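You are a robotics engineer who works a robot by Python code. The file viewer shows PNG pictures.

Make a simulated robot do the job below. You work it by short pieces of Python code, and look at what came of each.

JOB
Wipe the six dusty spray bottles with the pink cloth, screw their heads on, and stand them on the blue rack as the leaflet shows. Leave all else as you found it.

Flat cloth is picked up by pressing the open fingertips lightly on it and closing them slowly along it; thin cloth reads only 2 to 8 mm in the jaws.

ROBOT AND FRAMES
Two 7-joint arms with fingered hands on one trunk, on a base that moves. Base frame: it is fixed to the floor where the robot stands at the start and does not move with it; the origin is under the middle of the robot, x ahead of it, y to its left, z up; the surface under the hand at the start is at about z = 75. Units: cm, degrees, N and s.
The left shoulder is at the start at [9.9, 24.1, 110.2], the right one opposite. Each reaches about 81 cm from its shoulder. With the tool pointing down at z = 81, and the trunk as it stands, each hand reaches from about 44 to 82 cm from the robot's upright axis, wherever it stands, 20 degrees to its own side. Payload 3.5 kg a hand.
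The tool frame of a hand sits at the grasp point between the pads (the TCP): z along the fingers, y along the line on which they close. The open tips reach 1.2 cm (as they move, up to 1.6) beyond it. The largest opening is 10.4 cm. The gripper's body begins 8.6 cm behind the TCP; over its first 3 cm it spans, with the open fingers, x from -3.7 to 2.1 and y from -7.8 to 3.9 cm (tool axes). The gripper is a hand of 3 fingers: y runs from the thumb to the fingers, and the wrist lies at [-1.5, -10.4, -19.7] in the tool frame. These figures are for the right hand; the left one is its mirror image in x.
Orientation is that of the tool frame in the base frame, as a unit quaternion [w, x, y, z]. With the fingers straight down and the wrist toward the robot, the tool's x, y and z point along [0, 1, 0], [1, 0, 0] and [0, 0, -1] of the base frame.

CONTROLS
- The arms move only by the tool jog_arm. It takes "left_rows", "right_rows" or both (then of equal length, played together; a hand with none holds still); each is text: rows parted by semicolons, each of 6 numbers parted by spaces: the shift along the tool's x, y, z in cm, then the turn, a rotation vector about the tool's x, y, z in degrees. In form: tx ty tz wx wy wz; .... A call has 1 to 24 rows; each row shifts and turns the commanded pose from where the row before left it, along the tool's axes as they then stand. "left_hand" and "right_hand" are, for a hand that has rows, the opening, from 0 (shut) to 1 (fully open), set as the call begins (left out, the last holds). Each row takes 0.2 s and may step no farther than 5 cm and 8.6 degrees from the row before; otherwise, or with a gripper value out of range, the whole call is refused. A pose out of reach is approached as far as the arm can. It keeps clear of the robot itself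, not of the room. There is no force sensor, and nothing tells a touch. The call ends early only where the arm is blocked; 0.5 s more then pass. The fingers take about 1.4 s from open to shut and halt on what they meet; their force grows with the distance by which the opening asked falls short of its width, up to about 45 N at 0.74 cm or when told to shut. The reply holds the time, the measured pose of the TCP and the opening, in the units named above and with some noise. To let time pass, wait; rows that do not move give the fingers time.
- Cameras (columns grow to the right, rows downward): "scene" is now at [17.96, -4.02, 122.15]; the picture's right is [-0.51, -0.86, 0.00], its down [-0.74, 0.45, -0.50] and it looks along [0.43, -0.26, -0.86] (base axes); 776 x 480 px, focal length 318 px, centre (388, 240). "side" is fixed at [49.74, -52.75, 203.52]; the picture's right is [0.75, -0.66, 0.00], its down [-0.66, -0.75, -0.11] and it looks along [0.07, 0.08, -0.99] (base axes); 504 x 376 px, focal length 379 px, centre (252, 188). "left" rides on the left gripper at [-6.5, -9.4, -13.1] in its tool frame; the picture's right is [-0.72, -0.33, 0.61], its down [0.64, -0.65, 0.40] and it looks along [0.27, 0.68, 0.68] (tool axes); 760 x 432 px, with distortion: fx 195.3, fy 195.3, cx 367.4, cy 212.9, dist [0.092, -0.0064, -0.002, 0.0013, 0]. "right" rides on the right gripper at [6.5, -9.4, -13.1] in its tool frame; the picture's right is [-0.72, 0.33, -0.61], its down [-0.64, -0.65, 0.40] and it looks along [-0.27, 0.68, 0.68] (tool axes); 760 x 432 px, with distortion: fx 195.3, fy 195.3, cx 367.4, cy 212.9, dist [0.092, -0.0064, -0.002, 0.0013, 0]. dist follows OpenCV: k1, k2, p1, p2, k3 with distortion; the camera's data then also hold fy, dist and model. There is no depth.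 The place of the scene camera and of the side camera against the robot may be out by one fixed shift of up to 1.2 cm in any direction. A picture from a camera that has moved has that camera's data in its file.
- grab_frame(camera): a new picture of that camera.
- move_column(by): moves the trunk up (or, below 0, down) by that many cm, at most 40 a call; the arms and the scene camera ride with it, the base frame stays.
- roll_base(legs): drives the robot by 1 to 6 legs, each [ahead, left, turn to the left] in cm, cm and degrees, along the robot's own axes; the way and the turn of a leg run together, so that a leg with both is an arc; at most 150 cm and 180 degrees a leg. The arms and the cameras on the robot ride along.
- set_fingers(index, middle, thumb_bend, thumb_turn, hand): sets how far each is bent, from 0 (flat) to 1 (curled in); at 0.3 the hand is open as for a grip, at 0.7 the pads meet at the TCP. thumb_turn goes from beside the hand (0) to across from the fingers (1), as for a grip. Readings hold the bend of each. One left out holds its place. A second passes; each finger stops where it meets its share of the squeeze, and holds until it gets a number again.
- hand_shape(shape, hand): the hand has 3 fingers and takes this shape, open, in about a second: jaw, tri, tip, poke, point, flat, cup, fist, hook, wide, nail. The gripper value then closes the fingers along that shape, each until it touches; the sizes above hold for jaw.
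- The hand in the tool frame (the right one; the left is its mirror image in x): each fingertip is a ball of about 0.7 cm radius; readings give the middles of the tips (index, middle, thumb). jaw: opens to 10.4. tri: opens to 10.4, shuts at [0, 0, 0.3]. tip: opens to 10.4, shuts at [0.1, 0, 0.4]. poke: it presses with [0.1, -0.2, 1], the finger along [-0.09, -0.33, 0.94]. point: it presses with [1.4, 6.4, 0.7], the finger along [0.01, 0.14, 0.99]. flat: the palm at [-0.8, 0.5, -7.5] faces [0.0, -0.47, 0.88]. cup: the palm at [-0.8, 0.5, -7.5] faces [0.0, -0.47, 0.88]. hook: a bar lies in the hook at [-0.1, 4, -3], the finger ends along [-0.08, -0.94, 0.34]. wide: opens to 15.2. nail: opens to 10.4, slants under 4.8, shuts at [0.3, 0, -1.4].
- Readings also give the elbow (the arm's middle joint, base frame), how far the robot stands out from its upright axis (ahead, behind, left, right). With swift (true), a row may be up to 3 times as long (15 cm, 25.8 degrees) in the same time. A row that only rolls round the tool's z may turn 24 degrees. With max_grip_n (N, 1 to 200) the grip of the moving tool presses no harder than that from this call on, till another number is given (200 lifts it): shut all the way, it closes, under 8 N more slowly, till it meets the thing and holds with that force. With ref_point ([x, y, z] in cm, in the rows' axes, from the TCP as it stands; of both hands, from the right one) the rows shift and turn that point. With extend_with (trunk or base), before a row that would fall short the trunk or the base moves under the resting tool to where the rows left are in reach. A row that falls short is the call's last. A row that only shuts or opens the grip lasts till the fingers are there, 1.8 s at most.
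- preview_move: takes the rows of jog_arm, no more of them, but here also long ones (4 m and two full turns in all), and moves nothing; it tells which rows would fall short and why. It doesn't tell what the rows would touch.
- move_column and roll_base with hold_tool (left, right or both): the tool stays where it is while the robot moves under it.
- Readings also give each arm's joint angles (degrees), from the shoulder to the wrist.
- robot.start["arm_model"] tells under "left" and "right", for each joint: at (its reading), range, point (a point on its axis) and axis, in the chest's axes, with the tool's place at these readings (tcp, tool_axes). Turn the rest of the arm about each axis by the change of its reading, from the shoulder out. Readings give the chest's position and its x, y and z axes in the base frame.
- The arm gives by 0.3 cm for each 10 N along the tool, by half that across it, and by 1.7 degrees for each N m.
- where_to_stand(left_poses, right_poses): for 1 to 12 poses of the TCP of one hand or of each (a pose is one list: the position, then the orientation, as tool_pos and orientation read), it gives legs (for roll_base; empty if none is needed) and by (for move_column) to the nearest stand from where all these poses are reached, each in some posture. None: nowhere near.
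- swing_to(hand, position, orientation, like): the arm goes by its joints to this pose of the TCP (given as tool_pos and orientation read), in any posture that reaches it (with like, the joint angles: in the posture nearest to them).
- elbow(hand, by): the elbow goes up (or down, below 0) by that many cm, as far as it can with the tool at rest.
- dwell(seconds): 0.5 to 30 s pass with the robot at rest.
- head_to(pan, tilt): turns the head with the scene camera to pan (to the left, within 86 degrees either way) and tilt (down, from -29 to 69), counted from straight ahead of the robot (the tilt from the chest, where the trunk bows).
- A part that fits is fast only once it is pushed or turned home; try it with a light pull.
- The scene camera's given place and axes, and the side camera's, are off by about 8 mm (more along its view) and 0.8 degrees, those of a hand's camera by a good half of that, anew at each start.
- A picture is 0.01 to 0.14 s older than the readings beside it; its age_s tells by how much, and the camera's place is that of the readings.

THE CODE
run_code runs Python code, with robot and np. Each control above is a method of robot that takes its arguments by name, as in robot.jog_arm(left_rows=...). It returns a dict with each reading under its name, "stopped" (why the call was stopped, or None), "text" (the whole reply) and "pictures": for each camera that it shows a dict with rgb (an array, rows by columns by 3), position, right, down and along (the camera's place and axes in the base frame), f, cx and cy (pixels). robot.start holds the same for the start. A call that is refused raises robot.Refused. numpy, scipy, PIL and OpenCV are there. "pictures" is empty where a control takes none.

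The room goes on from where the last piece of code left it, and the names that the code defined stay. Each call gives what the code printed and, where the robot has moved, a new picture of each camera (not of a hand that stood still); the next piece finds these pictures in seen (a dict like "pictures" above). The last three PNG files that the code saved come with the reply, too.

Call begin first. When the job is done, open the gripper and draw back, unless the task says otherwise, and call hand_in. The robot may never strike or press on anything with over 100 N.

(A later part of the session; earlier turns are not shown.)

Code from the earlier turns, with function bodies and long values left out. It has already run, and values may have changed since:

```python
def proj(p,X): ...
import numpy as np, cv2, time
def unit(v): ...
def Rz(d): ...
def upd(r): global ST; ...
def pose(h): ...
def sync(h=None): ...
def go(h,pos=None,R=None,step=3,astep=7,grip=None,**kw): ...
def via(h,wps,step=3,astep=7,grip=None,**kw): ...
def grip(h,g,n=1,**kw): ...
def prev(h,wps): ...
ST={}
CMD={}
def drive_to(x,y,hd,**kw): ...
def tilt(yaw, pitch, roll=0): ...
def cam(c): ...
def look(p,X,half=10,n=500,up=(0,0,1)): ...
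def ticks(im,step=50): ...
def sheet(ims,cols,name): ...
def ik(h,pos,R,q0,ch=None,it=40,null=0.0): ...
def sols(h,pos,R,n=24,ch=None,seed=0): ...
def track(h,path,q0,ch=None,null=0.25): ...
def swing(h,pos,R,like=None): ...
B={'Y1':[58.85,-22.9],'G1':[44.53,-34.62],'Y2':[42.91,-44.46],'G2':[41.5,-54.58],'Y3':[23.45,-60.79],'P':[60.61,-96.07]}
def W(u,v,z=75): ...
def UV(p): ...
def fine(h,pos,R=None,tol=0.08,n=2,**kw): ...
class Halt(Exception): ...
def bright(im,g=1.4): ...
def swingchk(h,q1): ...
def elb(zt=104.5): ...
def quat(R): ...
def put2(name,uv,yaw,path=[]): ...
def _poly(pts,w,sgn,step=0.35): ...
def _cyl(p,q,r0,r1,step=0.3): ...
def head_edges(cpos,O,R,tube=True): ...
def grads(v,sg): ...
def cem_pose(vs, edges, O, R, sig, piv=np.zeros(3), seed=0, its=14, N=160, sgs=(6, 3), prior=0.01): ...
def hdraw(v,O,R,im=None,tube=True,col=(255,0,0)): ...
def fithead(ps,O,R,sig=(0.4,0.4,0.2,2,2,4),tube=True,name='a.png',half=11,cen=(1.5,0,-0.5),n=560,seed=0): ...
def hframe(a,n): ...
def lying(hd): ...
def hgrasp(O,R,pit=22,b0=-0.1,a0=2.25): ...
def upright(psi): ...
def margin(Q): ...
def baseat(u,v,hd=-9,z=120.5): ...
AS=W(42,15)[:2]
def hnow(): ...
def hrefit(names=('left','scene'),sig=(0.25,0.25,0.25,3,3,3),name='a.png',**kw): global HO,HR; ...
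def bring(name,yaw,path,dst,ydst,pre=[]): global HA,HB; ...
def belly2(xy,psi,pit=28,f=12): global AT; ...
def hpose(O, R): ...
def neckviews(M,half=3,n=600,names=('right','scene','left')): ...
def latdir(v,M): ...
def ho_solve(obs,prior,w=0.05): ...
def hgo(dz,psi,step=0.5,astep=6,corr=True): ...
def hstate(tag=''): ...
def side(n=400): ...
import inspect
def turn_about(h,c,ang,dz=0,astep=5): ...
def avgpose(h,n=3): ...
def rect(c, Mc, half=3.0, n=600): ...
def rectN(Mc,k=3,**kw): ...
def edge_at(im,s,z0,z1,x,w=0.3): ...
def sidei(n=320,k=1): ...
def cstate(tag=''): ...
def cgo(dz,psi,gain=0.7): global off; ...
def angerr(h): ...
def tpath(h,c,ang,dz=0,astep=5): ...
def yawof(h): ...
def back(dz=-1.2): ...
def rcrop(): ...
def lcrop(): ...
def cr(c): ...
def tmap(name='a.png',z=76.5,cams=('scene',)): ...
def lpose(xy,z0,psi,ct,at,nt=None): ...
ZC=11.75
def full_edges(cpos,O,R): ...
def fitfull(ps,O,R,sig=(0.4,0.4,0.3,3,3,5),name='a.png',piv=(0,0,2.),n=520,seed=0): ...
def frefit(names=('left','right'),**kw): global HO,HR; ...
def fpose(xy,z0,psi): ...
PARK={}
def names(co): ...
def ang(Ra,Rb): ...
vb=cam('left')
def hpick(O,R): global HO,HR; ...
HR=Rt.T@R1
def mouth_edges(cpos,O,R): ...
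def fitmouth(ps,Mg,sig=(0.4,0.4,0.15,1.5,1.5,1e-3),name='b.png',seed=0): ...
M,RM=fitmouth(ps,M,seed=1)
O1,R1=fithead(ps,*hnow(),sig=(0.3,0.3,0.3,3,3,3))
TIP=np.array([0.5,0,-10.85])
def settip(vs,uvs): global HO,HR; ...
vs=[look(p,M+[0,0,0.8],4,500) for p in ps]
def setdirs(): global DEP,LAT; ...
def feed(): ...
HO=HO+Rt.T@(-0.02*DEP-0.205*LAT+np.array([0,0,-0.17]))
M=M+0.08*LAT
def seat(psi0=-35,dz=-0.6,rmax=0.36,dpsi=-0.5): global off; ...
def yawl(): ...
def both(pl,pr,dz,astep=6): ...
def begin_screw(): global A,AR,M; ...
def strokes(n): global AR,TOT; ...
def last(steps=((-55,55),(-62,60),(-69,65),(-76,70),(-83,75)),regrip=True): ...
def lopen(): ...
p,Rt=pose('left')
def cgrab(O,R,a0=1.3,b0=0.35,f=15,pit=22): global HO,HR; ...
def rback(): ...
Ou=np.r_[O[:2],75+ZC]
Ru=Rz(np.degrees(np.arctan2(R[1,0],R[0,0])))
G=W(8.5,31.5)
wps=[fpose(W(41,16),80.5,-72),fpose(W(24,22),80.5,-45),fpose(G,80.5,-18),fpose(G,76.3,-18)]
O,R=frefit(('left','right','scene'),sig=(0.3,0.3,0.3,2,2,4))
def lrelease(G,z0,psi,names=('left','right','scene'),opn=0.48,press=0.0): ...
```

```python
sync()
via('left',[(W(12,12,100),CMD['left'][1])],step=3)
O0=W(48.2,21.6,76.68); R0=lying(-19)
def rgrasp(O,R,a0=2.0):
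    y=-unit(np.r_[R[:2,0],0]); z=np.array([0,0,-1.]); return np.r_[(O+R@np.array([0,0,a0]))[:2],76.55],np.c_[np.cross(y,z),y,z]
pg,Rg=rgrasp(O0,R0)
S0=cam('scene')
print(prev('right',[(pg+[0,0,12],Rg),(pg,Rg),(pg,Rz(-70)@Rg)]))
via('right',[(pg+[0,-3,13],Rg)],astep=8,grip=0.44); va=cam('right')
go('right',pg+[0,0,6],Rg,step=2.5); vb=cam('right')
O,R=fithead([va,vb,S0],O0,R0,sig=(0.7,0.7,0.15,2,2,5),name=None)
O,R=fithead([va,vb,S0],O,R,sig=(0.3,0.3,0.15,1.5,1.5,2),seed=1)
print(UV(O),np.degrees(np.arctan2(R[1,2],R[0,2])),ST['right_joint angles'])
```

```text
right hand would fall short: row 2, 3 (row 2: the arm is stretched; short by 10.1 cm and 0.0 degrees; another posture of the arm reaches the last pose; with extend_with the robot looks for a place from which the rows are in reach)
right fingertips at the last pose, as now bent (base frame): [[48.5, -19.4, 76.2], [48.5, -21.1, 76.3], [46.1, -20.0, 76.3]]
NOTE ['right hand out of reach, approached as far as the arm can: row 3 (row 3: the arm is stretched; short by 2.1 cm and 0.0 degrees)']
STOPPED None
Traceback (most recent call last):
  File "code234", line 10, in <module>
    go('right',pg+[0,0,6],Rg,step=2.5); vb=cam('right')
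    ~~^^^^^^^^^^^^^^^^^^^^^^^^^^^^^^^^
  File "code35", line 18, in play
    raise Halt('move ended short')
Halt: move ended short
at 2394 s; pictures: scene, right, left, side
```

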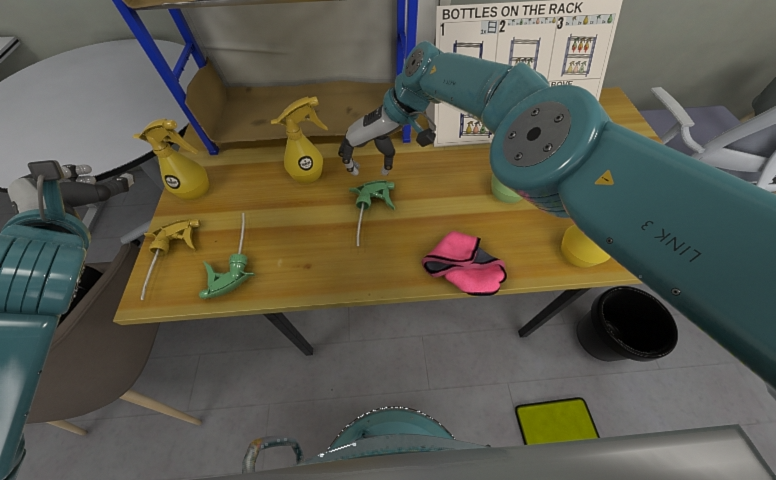

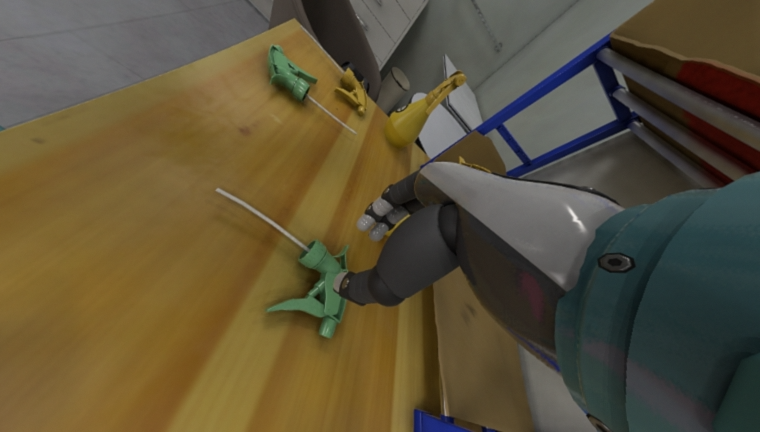

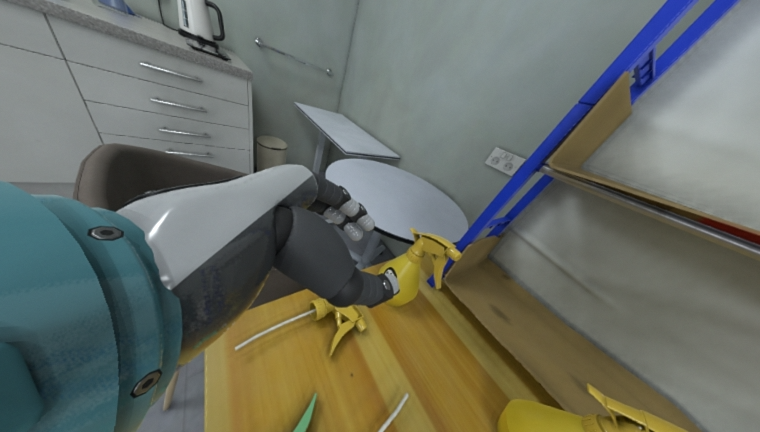

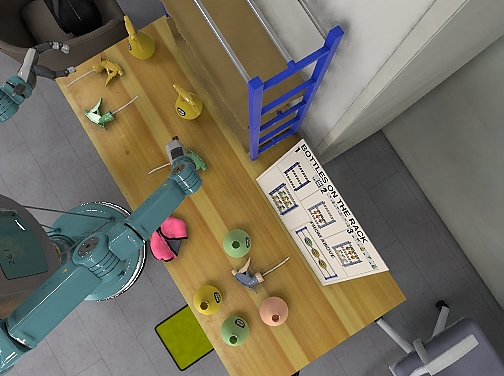

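```python
bq=W(50,-28); drive_to(bq[0],bq[1],-8.9,hold_tool='both')
go('right',pg+[0,0,6],Rg,step=2.5); vb=cam('right')
O,R=fithead([va,vb,S0],O0,R0,sig=(0.7,0.7,0.15,2,2,5),name=None)
O,R=fithead([va,vb,S0],O,R,sig=(0.3,0.3,0.15,1.5,1.5,2),seed=1)
print(UV(O),np.degrees(np.arctan2(R[1,2],R[0,2])),ST['right_joint angles'])
pg,Rg=rgrasp(O,R)
print(prev('right',[(pg,Rg),(pg,Rz(-70)@Rg)]))
```

```text
base [-9.47, -12.71, -8.8] None
head [ 45.93 -19.06  76.74] a [ 0.95 -0.32 -0.07] n [-0.32 -0.95 -0.04] score 0.650
head [ 45.91 -19.06  76.76] a [ 0.95 -0.32 -0.07] n [-0.32 -0.95 -0.04] score 0.652
[47.93 21.99] -18.523416845597893 [95.1, -1.3, -139.3, 47.3, -7.8, 34.1, 104.1]
right hand would fall short: row 2 (row 2: joint 5, 7 at its end (1 is at the shoulder); short by 0.2 cm and 26.0 degrees; another posture of the arm reaches the last pose; with extend_with the robot looks for a place from which the rows are in reach)
right fingertips at the last pose, as now bent (base frame): [[50.8, -19.0, 76.1], [50.8, -20.7, 76.2], [44.8, -19.7, 76.2]]
at 2397 s; pictures: scene, right, side, a.png
```

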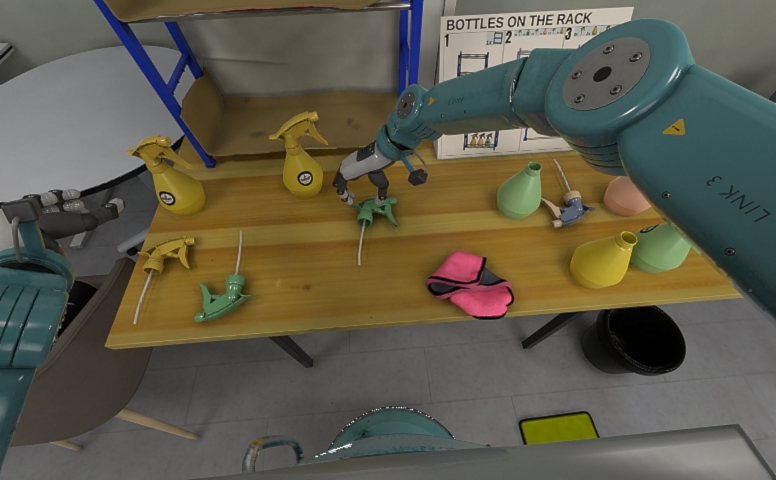

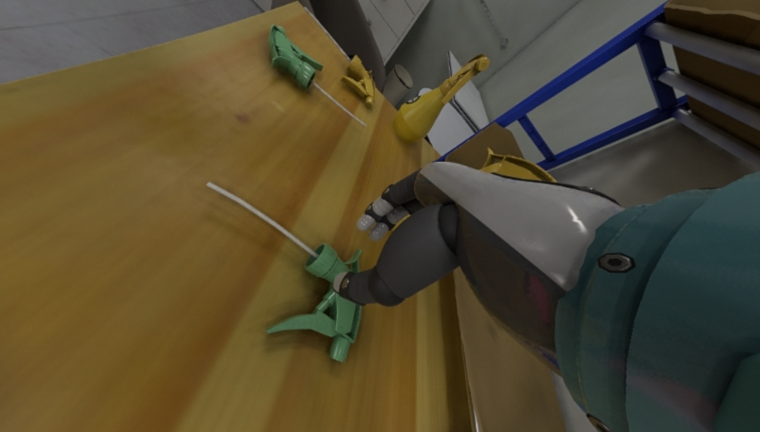

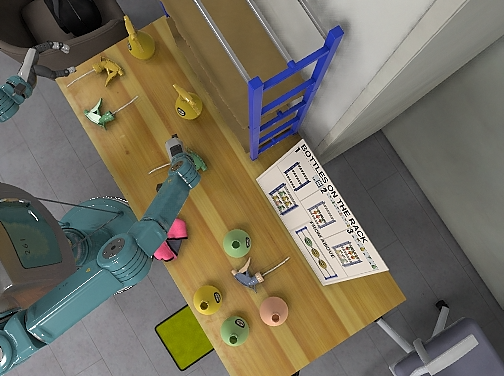

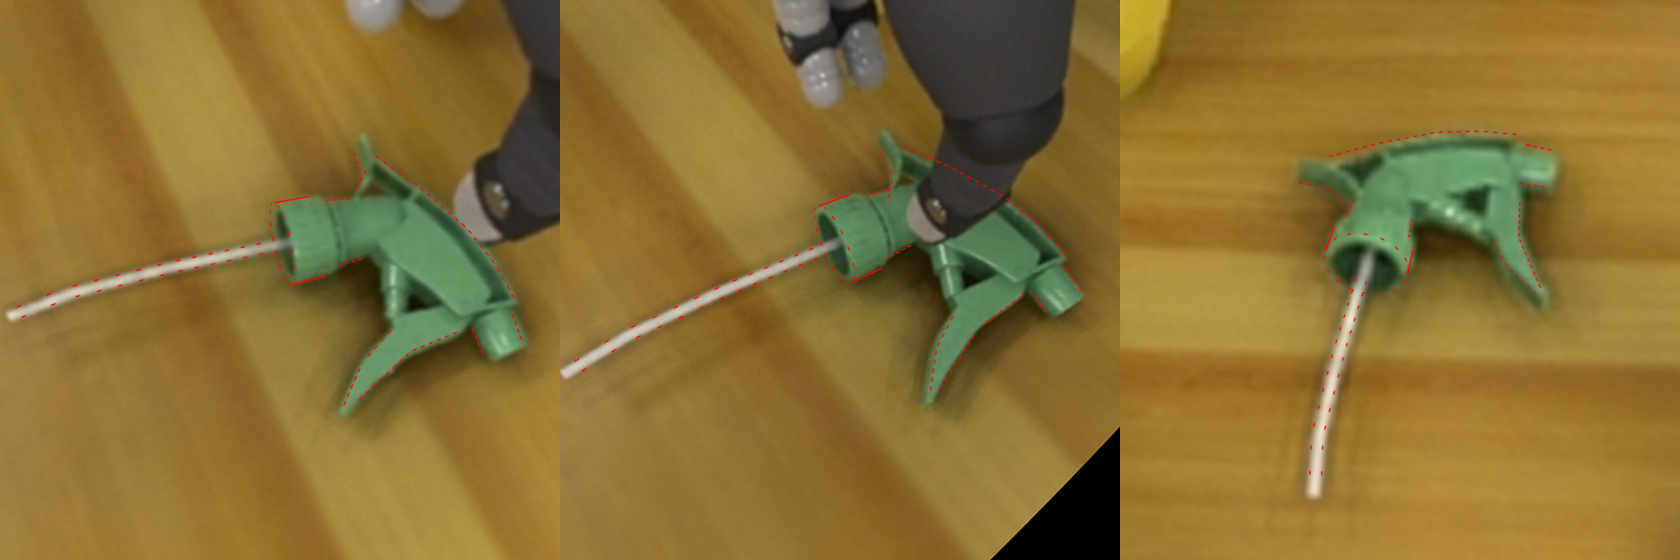

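```python
elb()
print(prev('right',[(pg,Rg),(pg,Rz(-70)@Rg)]))
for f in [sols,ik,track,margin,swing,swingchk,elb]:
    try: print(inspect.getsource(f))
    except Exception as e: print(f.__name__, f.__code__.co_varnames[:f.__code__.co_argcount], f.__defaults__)
```

```text
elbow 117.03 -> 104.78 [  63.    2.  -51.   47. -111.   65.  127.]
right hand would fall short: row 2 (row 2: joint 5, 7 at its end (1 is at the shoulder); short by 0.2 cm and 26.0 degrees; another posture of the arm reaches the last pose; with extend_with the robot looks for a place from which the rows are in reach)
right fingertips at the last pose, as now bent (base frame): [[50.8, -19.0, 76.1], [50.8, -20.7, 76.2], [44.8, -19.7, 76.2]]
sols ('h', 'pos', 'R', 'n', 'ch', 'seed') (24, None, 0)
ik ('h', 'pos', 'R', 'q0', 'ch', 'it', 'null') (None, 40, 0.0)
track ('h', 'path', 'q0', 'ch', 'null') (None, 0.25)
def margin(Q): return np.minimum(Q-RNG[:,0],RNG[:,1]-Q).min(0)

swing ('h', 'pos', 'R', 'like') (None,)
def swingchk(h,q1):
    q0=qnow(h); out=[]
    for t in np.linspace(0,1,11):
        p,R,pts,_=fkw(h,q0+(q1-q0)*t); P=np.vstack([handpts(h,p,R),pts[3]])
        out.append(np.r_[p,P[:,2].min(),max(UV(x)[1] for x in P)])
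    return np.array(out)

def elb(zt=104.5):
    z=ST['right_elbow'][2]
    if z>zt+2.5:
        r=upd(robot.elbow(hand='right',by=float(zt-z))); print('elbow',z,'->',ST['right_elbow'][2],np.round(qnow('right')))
at 2399 s; pictures: scene, side
```

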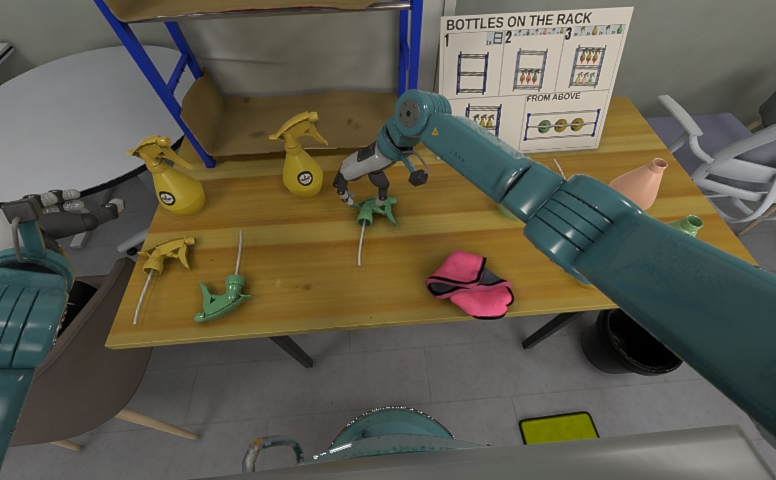

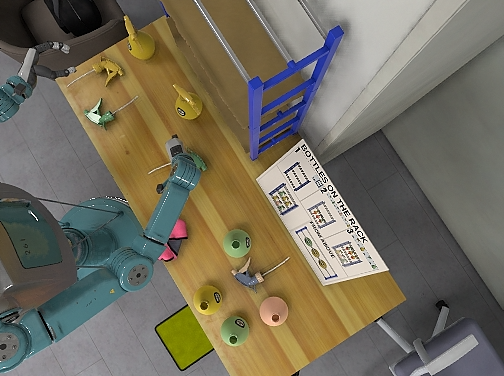

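```python
sync('right')
via('right',[(pg+[-4,-4,20],Rg),(W(64,10,106),tilt(55,10))],step=3,astep=8)
print(ST['right_joint angles'])
tp,tR=W(64,10,106),tilt(45,15)
q1=ik('right',tp,tR,np.array([59,52,-44,110,85,-50,-14.]))
print(q1)
q1=q1[0] if isinstance(q1,tuple) else q1
print(swingchk('right',q1))
```

```text
[47.5, 34.5, -17.3, 123.8, -104.1, 92.5, 172.3]
(array([ 62.75,  60.  , -45.08, 130.72,  77.4 , -59.94,  10.43]), np.float64(0.00017866017721790214))
[[ 31.49 -32.95 105.47 102.73  12.46]
 [ 29.05 -27.35 109.91 103.7    6.94]
 [ 26.32 -23.51 115.79 104.69   4.64]
 [ 24.77 -21.91 122.39 105.68   4.34]
 [ 25.58 -22.35 128.36 106.67   4.11]
 [ 28.91 -24.13 132.04 107.66   7.02]
 [ 33.71 -26.36 132.09 108.65  11.52]
 [ 38.02 -28.39 128.12 109.62  16.91]
 [ 39.74 -30.02 121.08 110.58  20.2 ]
 [ 37.58 -31.43 112.93 109.38  19.19]
 [ 31.58 -33.08 106.   104.45  13.41]]
at 2402 s; pictures: scene, right, side
```

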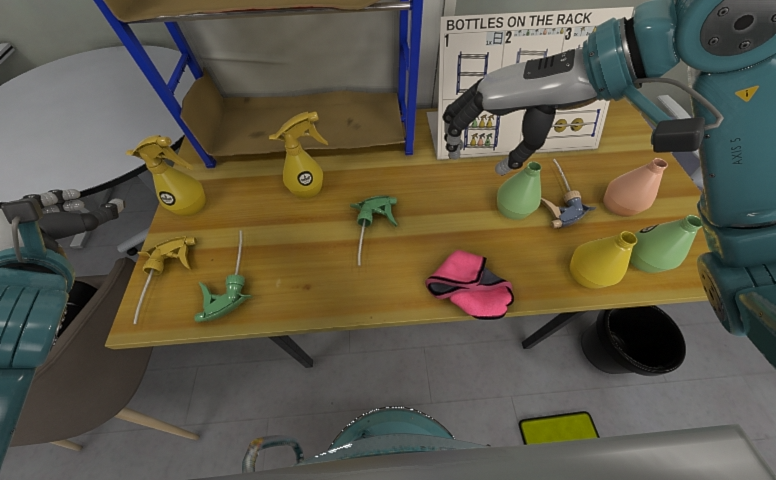

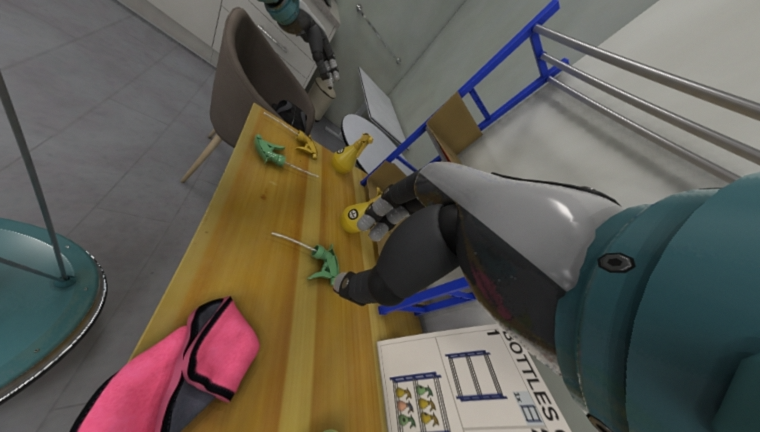

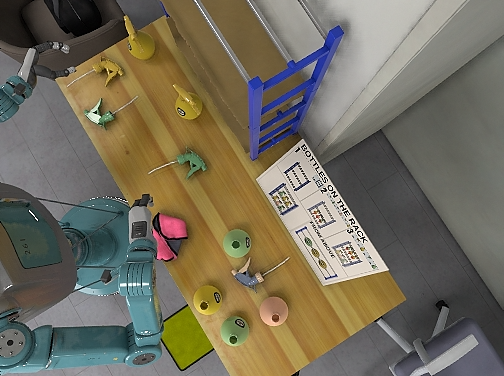

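```python
swing('right',tp,tR,like=[float(x) for x in q1]); sync('right'); print(ST['right_joint angles'])
via('right',[(pg+[0,0,8],Rz(-25)@Rg)],astep=8); print(ST['right_joint angles'],ST['right_elbow']); elb()
go('right',pg+[0,0,5],Rg,astep=8); print(ST['right_joint angles'],ST['right_elbow'])
print(prev('right',[(pg,Rg),(pg,Rz(-70)@Rg)]))
```

```text
[62.1, 59.9, -44.7, 130.8, 77.2, -60.1, 10.1]
[64.6, 10.5, -65.7, 66.5, 58.7, -54.6, -7.8] [18.94, -44.19, 105.1]
[67.1, 1.3, -61.2, 40.6, 80.8, -59.6, -56.2] [20.35, -39.59, 106.32]
every row is in reach
right fingertips at the last pose, as now bent (base frame): [[50.8, -19.0, 76.2], [50.8, -20.7, 76.3], [44.8, -19.7, 76.3]]
at 2410 s; pictures: scene, right, side
```

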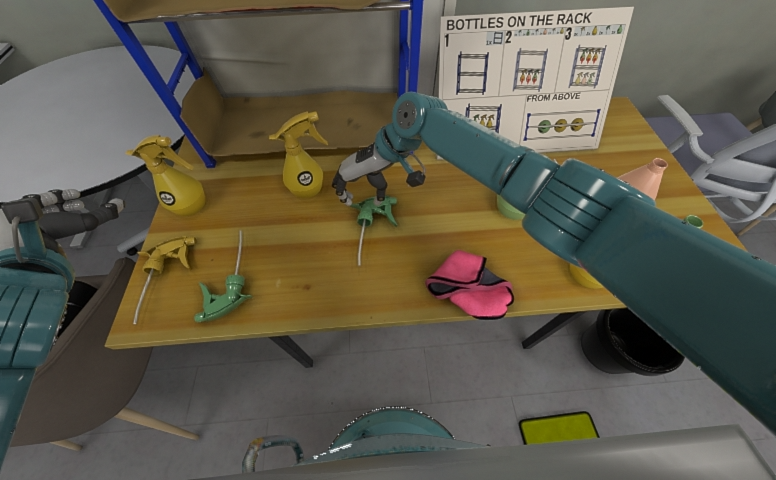

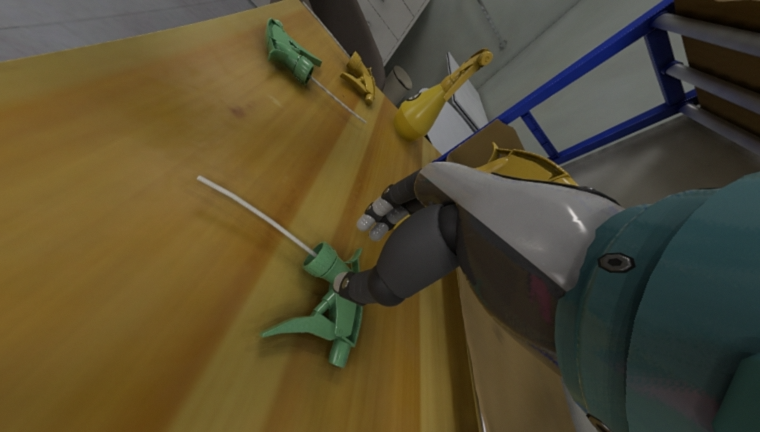

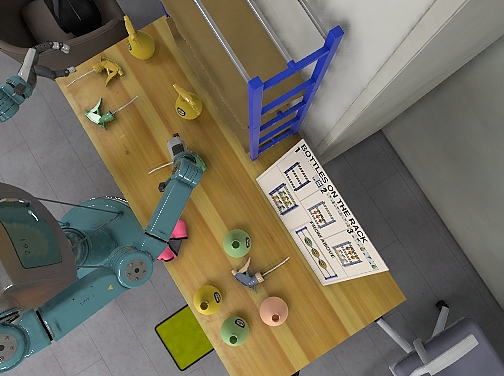

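```python
pg,Rg=rgrasp(O,R,1.5)
print(prev('right',[(pg,Rg),(pg+[-3,2,1],Rz(-85)@Rg)]))
fine('right',pg+[0,0,3],Rg,step=1.5,tol=0.1,n=1); go('right',CMD['right'][0]+[0,0,-3],step=0.8)
print(pose('right')[0]-pg)
grip('right',0.0,max_grip_n=12); print(ST['right_finger_gap'])
sync('right'); p1=pg+[-3,2,0]
via('right',[(pg+[0,0,1.2],Rg),(p1+[0,0,1.2],Rz(-85)@Rg)],step=1.0,astep=7)
fine('right',p1+[0,0,0.1],step=0.5,tol=0.15,n=1)
grip('right',0.46)
go('right',CMD['right'][0]+[0,0,3],step=0.8); go('right',CMD['right'][0]+[0,0,5],step=2.5)
Oq=p1+Rz(-85)@(O-pg); Rq=Rz(-85)@R
va=cam('right')
via('right',[(W(66,12,98),tilt(30,22))],astep=8.3,grip=0.085)
S0=cam('scene')
O,R=fithead([va,cam('right'),S0],Oq,Rq,sig=(0.6,0.6,0.15,2,2,6))
```

```text
every row is in reach
right fingertips at the last pose, as now bent (base frame): [[47.4, -17.6, 77.2], [47.0, -19.3, 77.3], [41.4, -16.8, 77.3]]
[-0.04 -0.18 -0.24]
2.7
head [ 44.69 -15.98  76.66] a [-0.22 -0.97 -0.05] n [-0.97  0.22 -0.05] score 0.639
at 2426 s; pictures: scene, right, side, a.png
```

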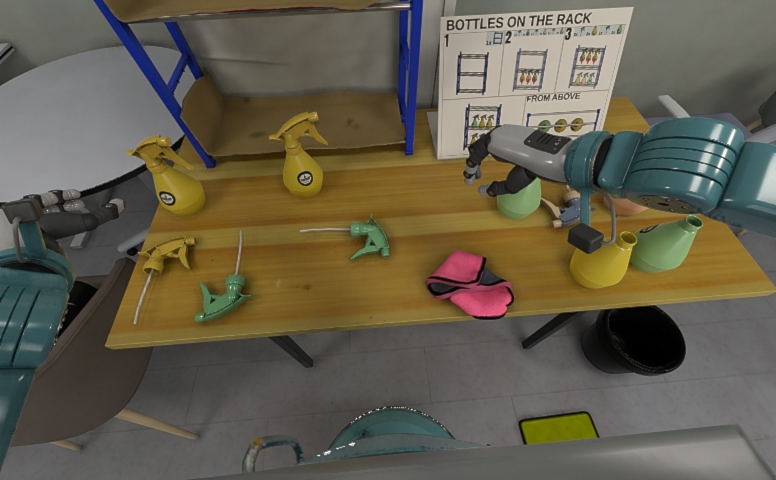

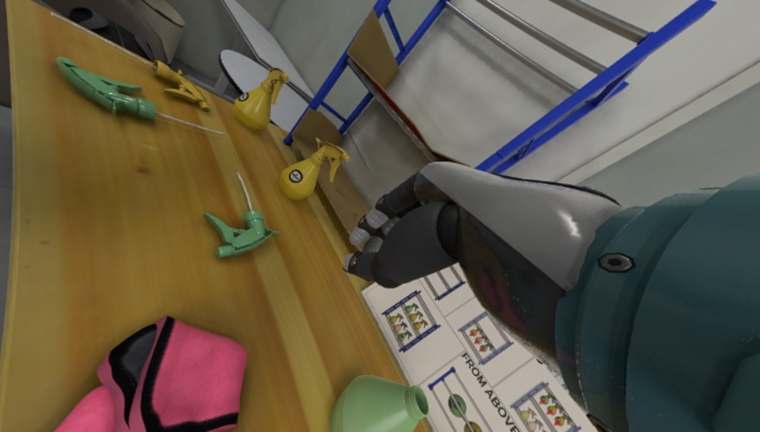

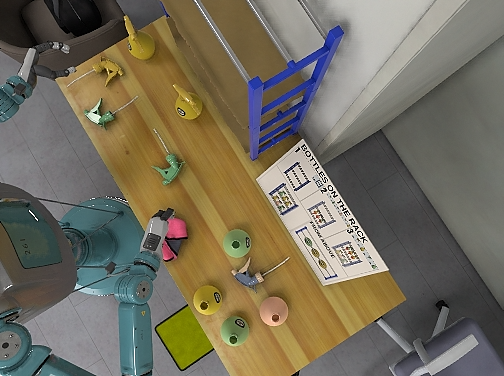

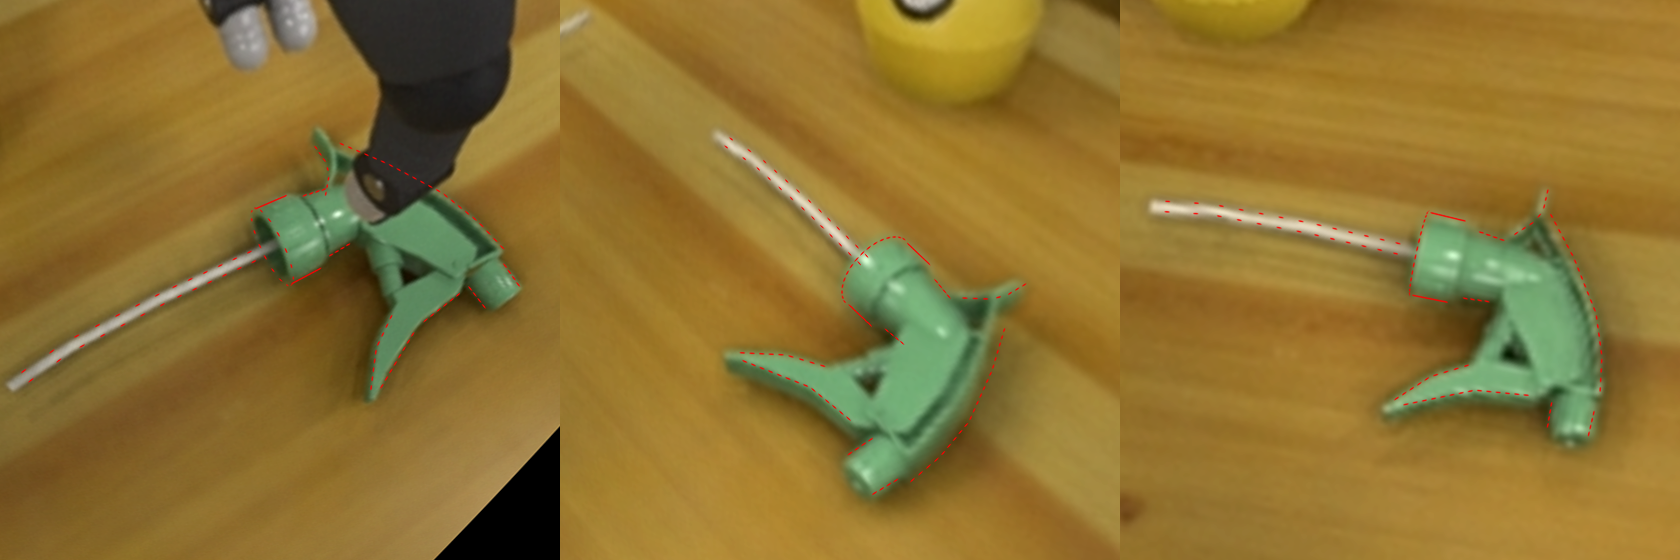

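```python
sync()
go('right',W(78,14,100),tilt(20,22))
pg,Rg=hgrasp(O,R)
wps=[(W(30,14,100),Rz(-15)@CMD['left'][1]),(pg+[-2,0,16],Rg),(pg+[0,0,6],Rg)]
print(prev('left',wps+[(pg,Rg)]))
via('left',wps,step=3,astep=8,grip=0.44); print(ST['left_joint angles'])
O,R=fithead([cam('left'),va,S0],O,R,sig=(0.3,0.3,0.1,1,1,2),seed=1,name='b.png')
v=hpick(O,R)
O1,R1=fithead([cam('left'),cam('scene'),cam('right')],*hnow(),sig=(0.3,0.3,0.3,3,3,3))
p,Rt=pose('left'); print(Rt.T@(O1-p),Rt.T@R1)
```

```text
left hand would fall short: row 1 (row 1: joint 4 at its end (1 is at the shoulder); short by 11.2 cm and 9.0 degrees; another posture of the arm reaches the last pose; with extend_with the robot looks for a place from which the rows are in reach)
left fingertips at the last pose, as now bent (base frame): [[47.3, -19.2, 76.2], [47.6, -17.7, 76.9], [41.1, -17.3, 76.3]]
NOTE ['left hand out of reach, approached as far as the arm can: row 2 (row 2: joint 4 at its end (1 is at the shoulder); short by 1.0 cm and 1.0 degrees)']
STOPPED None
Traceback (most recent call last):
  File "code240", line 6, in <module>
    via('left',wps,step=3,astep=8,grip=0.44); print(ST['left_joint angles'])
    ~~~^^^^^^^^^^^^^^^^^^^^^^^^^^^^^^^^^^^^^
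  File "code35", line 18, in play
    raise Halt('move ended short')
Halt: move ended short
at 2428 s; pictures: scene, right, left, side
```

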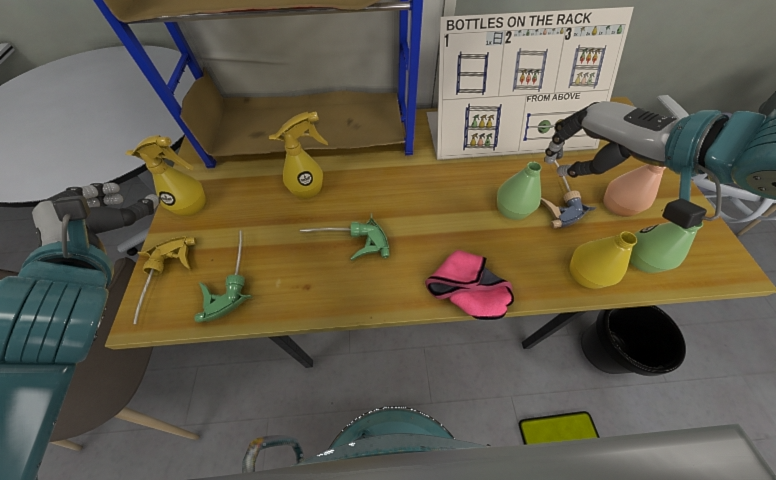

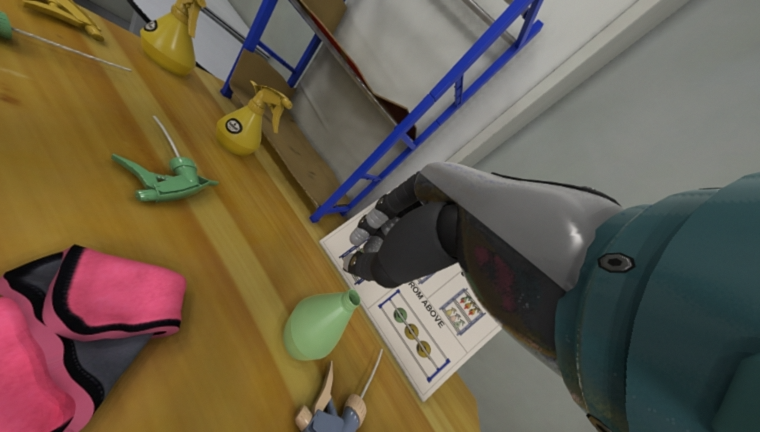

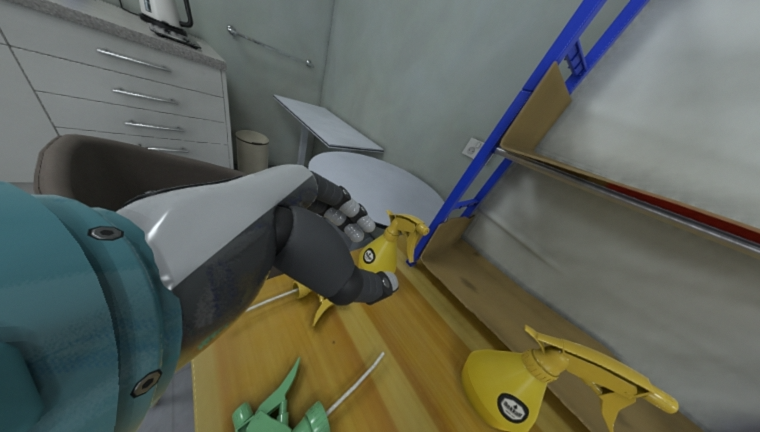

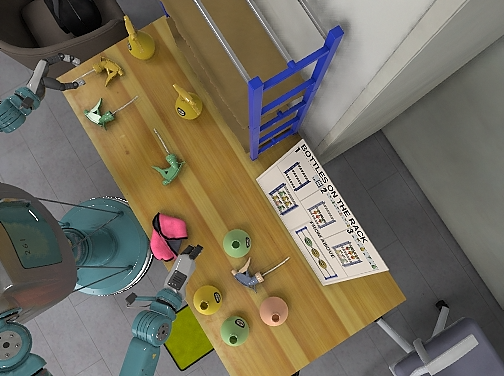

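```python
def svia(h,wps,**kw):
    t=prev(h,wps); t=t if isinstance(t,str) else str(t)
    if 'every row is in reach' not in t: print(t); raise Halt('preview')
    return via(h,wps,**kw)
sync('left')
wps=[(W(17,17,99),Rg),(W(32,16,100),Rg),(pg+[-2,0,14],Rg),(pg+[0,0,6],Rg)]
svia('left',wps,step=3,astep=8,grip=0.44); print(ST['left_joint angles'])
O,R=fithead([cam('left'),va,S0],O,R,sig=(0.3,0.3,0.1,1,1,2),seed=1,name='b.png')
v=hpick(O,R)
O1,R1=fithead([cam('left'),cam('scene'),cam('right')],*hnow(),sig=(0.3,0.3,0.3,3,3,3))
p,Rt=pose('left'); print(Rt.T@(O1-p),Rt.T@R1)
```

```text
[59.5, 0.8, -78.6, 74.9, 4.9, -92.5, 57.8]
head [ 44.69 -15.98  76.64] a [-0.21 -0.98 -0.06] n [-0.97  0.22 -0.07] score 0.640
err [-0.1   0.05  0.05]
gap 2.58 [[-0.57, 1.53, 0.36], [1.06, 2.15, 0.4], [0.01, -2.4, 0.36]] [2.   0.09 0.98] [-0.93  0.01 -0.38]
gap 2.01
head [ 44.15 -15.45  83.54] a [-0.24 -0.96 -0.13] n [-0.96  0.25 -0.07] score 0.373
[ 2.44 -0.52  0.77] [[ 0.02 -0.31 -0.95]
 [-1.    0.01 -0.03]
 [ 0.02  0.95 -0.31]]
at 2442 s; pictures: scene, left, side, b.png, a.png
```

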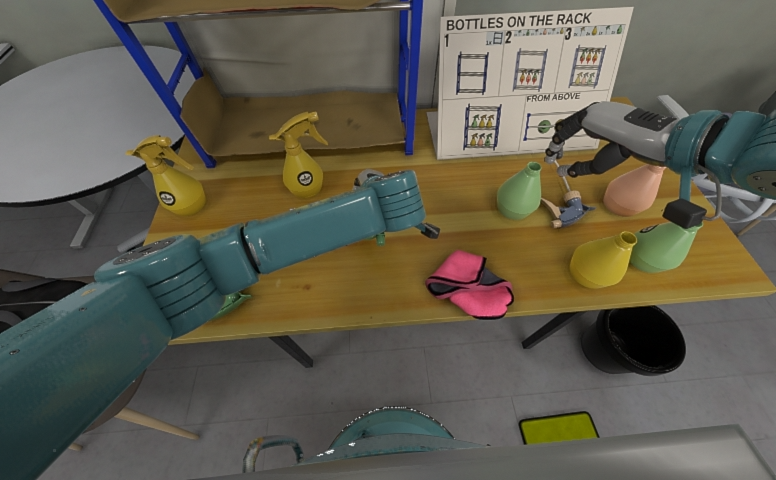

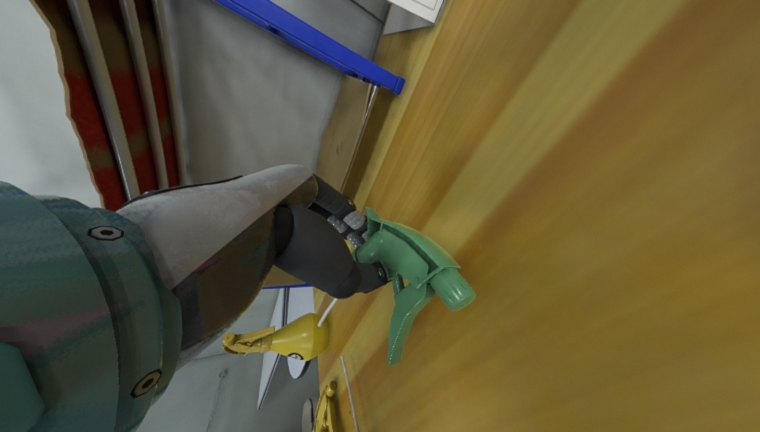

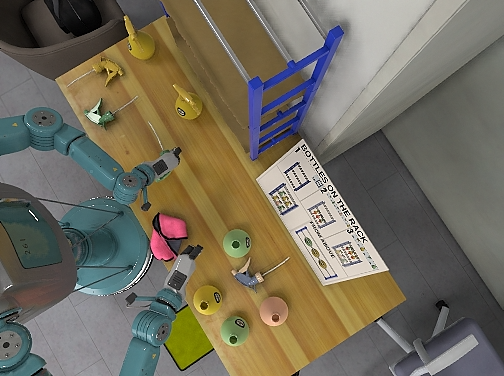

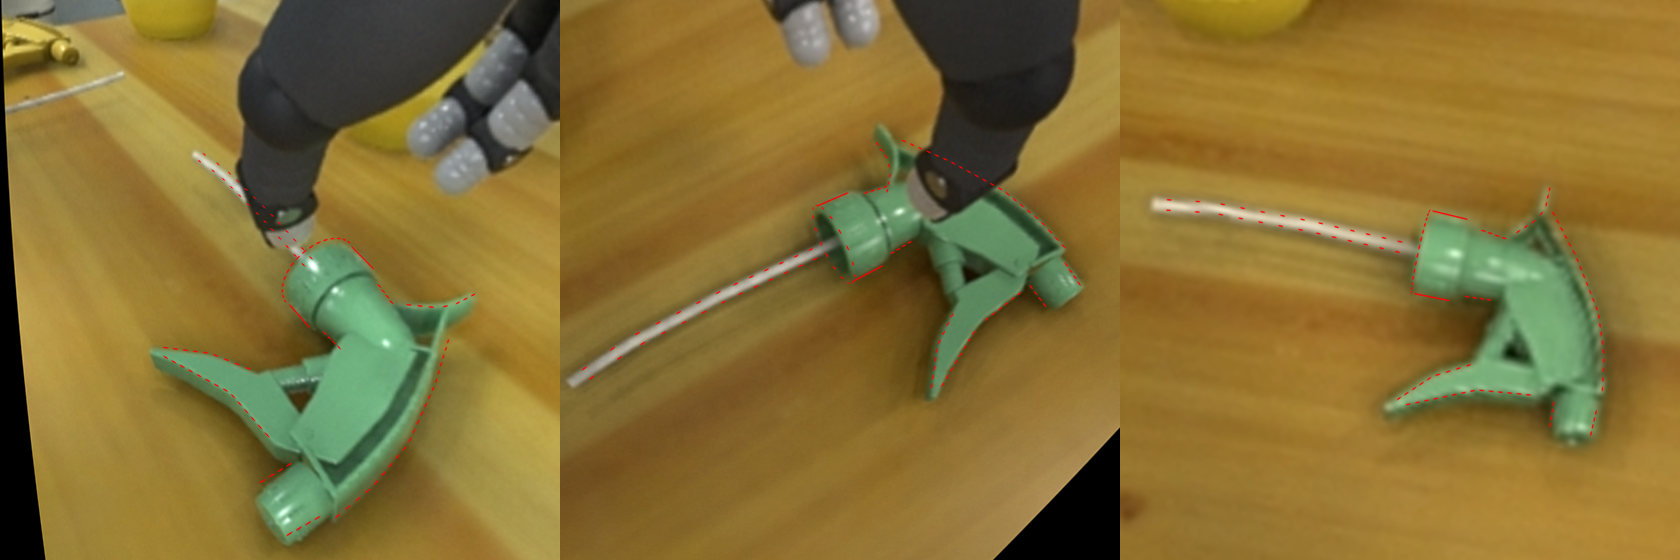

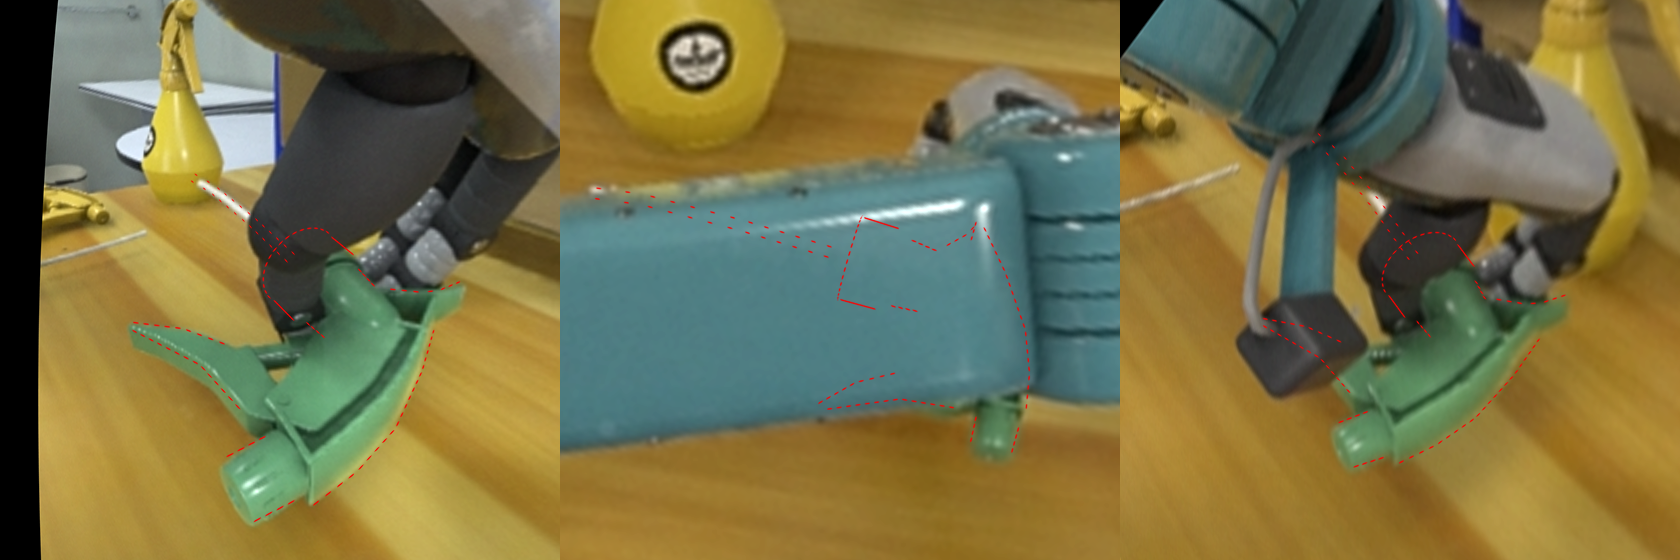

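```python
HO=np.array([2.2,-0.15,0.85]); HR=hframe(np.array([-0.94,-0.08,-0.33]),np.array([0.07,-1,0.02])); print(HR)
sync(); p,Rt=CMD['left']
svia('left',[(p+[-1,0,14],Rt),(W(14,17,99),Rt)],step=3,astep=8)
bring('G2',20,[(82.3,24.1,20,78),(68,21,30,78),(55,18,40,78),(44,15.3,45,77)],AS,45)
via('right',[(W(54,16,97),tilt(50,25))],astep=8); elb()
bq=W(50,-38); drive_to(bq[0],bq[1],-8.7)
xy=belly2(np.array(B['G2']),70)
print(ST['right_joint angles'],ST['left_joint angles'])
```

```text
[[ 0.08 -0.33 -0.94]
 [-1.   -0.   -0.08]
 [ 0.02  0.94 -0.33]]
located [ 42.74 -53.26] [82.22 24.15] moved [0.03 0.12] views [array([-0.07, -0.01]), array([ 0.05, -0.01])]
in: thumb [ 0.39  0.11 -1.27] gap 0.21 [[0.65, 0.32, 0.3], [-1.1, 0.54, 0.19], [-0.14, -0.89, 0.17]]
located [ 40.5 -11.5] [41.31 15.48] moved [0.58 0.61] views [array([-0.01, -0.04]), array([0.02, 0.05])]
elbow 108.77 -> 104.28 [ 52.  41. -53. 114.  62. -43.  -2.]
base [-13.71, -12.09, -8.5] None
located [ 40.44 -11.53] [41.35 15.42] moved [-0.06 -0.03] views [array([-0.07, -0.07]), array([0.02, 0.02])]
belly 8.33 [[0.62, 4.83, 0.41], [-1.12, 4.85, 0.42], [-0.08, -5.17, 0.37]]
[22.9, 0.6, -37.7, 73.4, 17.6, -17.6, 64.1] [58.2, 63.1, -52.1, 123.7, 31.3, -88.4, 38.3]
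at 2473 s; pictures: scene, right, left, side, b.png
```

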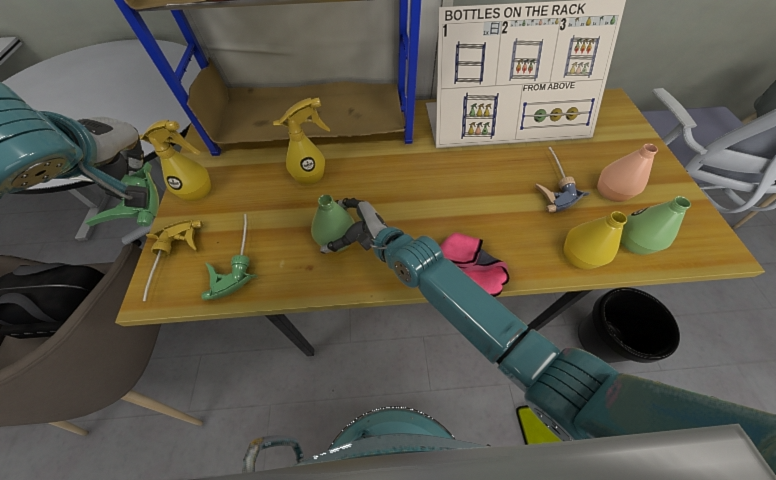

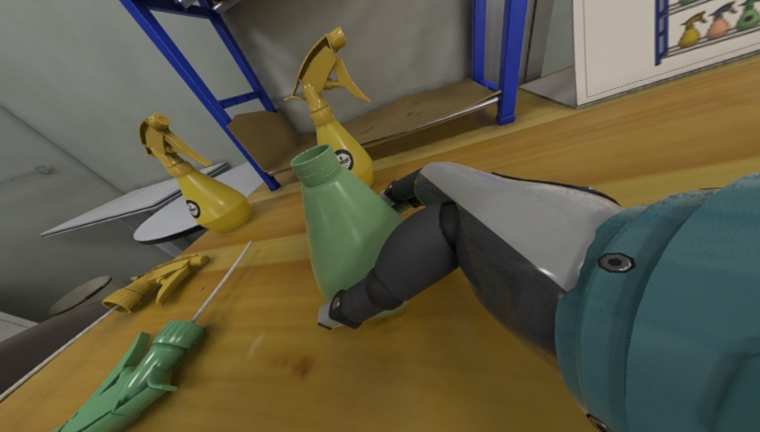

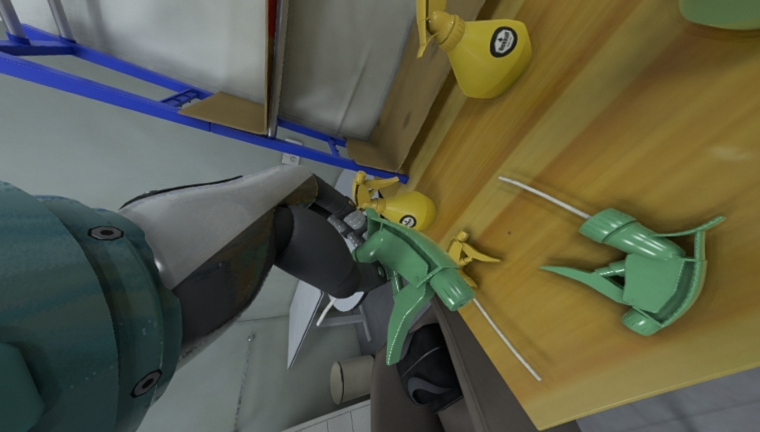

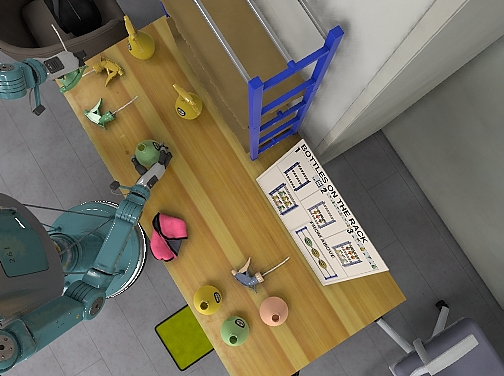

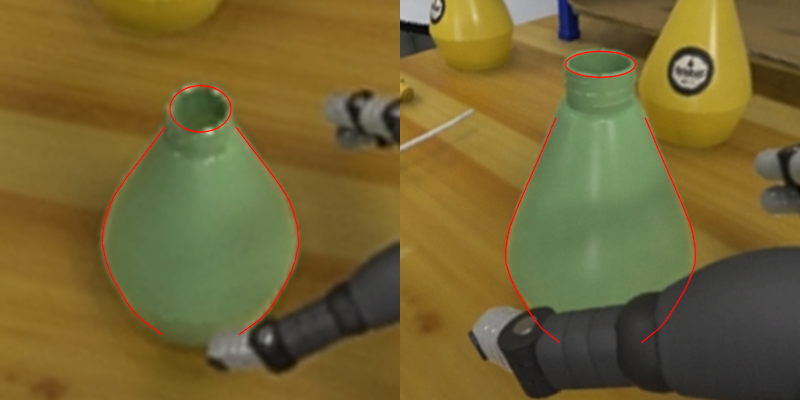

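```python
def hover(xy,pre=[]):
    global M,RM,vs
    M=np.r_[xy[:2],88.25]; sync('left')
    svia('left',pre+[hpose(W(26,17,103),upright(-55)),hpose(M+[0,0,13.5],upright(-55))],step=3,astep=8)
    print(ST['left_joint angles'],ST['left_finger_gap'])
    ps=[cam(c) for c in ('right','scene','left')]
    M,RM=fitmouth(ps,M,name=None); M,RM=fitmouth(ps,M,seed=1)
    vs=[look(p,M+[0,0,2.5],5,500) for p in ps]
    sheet([ticks(bright(v['rgb'],1.3)) for v in vs],3,'a.png')
    O,R=hnow(); print([np.round(proj(v,O+R@TIP)) for v in vs])
p,Rt=CMD['left']
hover(xy,[(W(16,16,103),Rt)])
```

```text
[27.3, 21.2, -35.0, 129.9, -9.9, -72.1, 118.7] 1.96
mouth [ 40.26 -11.45  88.27] tilt [-0.9 -0. ] score 0.621
mouth [ 40.27 -11.45  88.27] tilt [-1.  -0.1] score 0.620
[array([260., 241.]), array([262., 250.]), array([264., 249.])]
at 2478 s; pictures: scene, left, side, b.png, a.png
```

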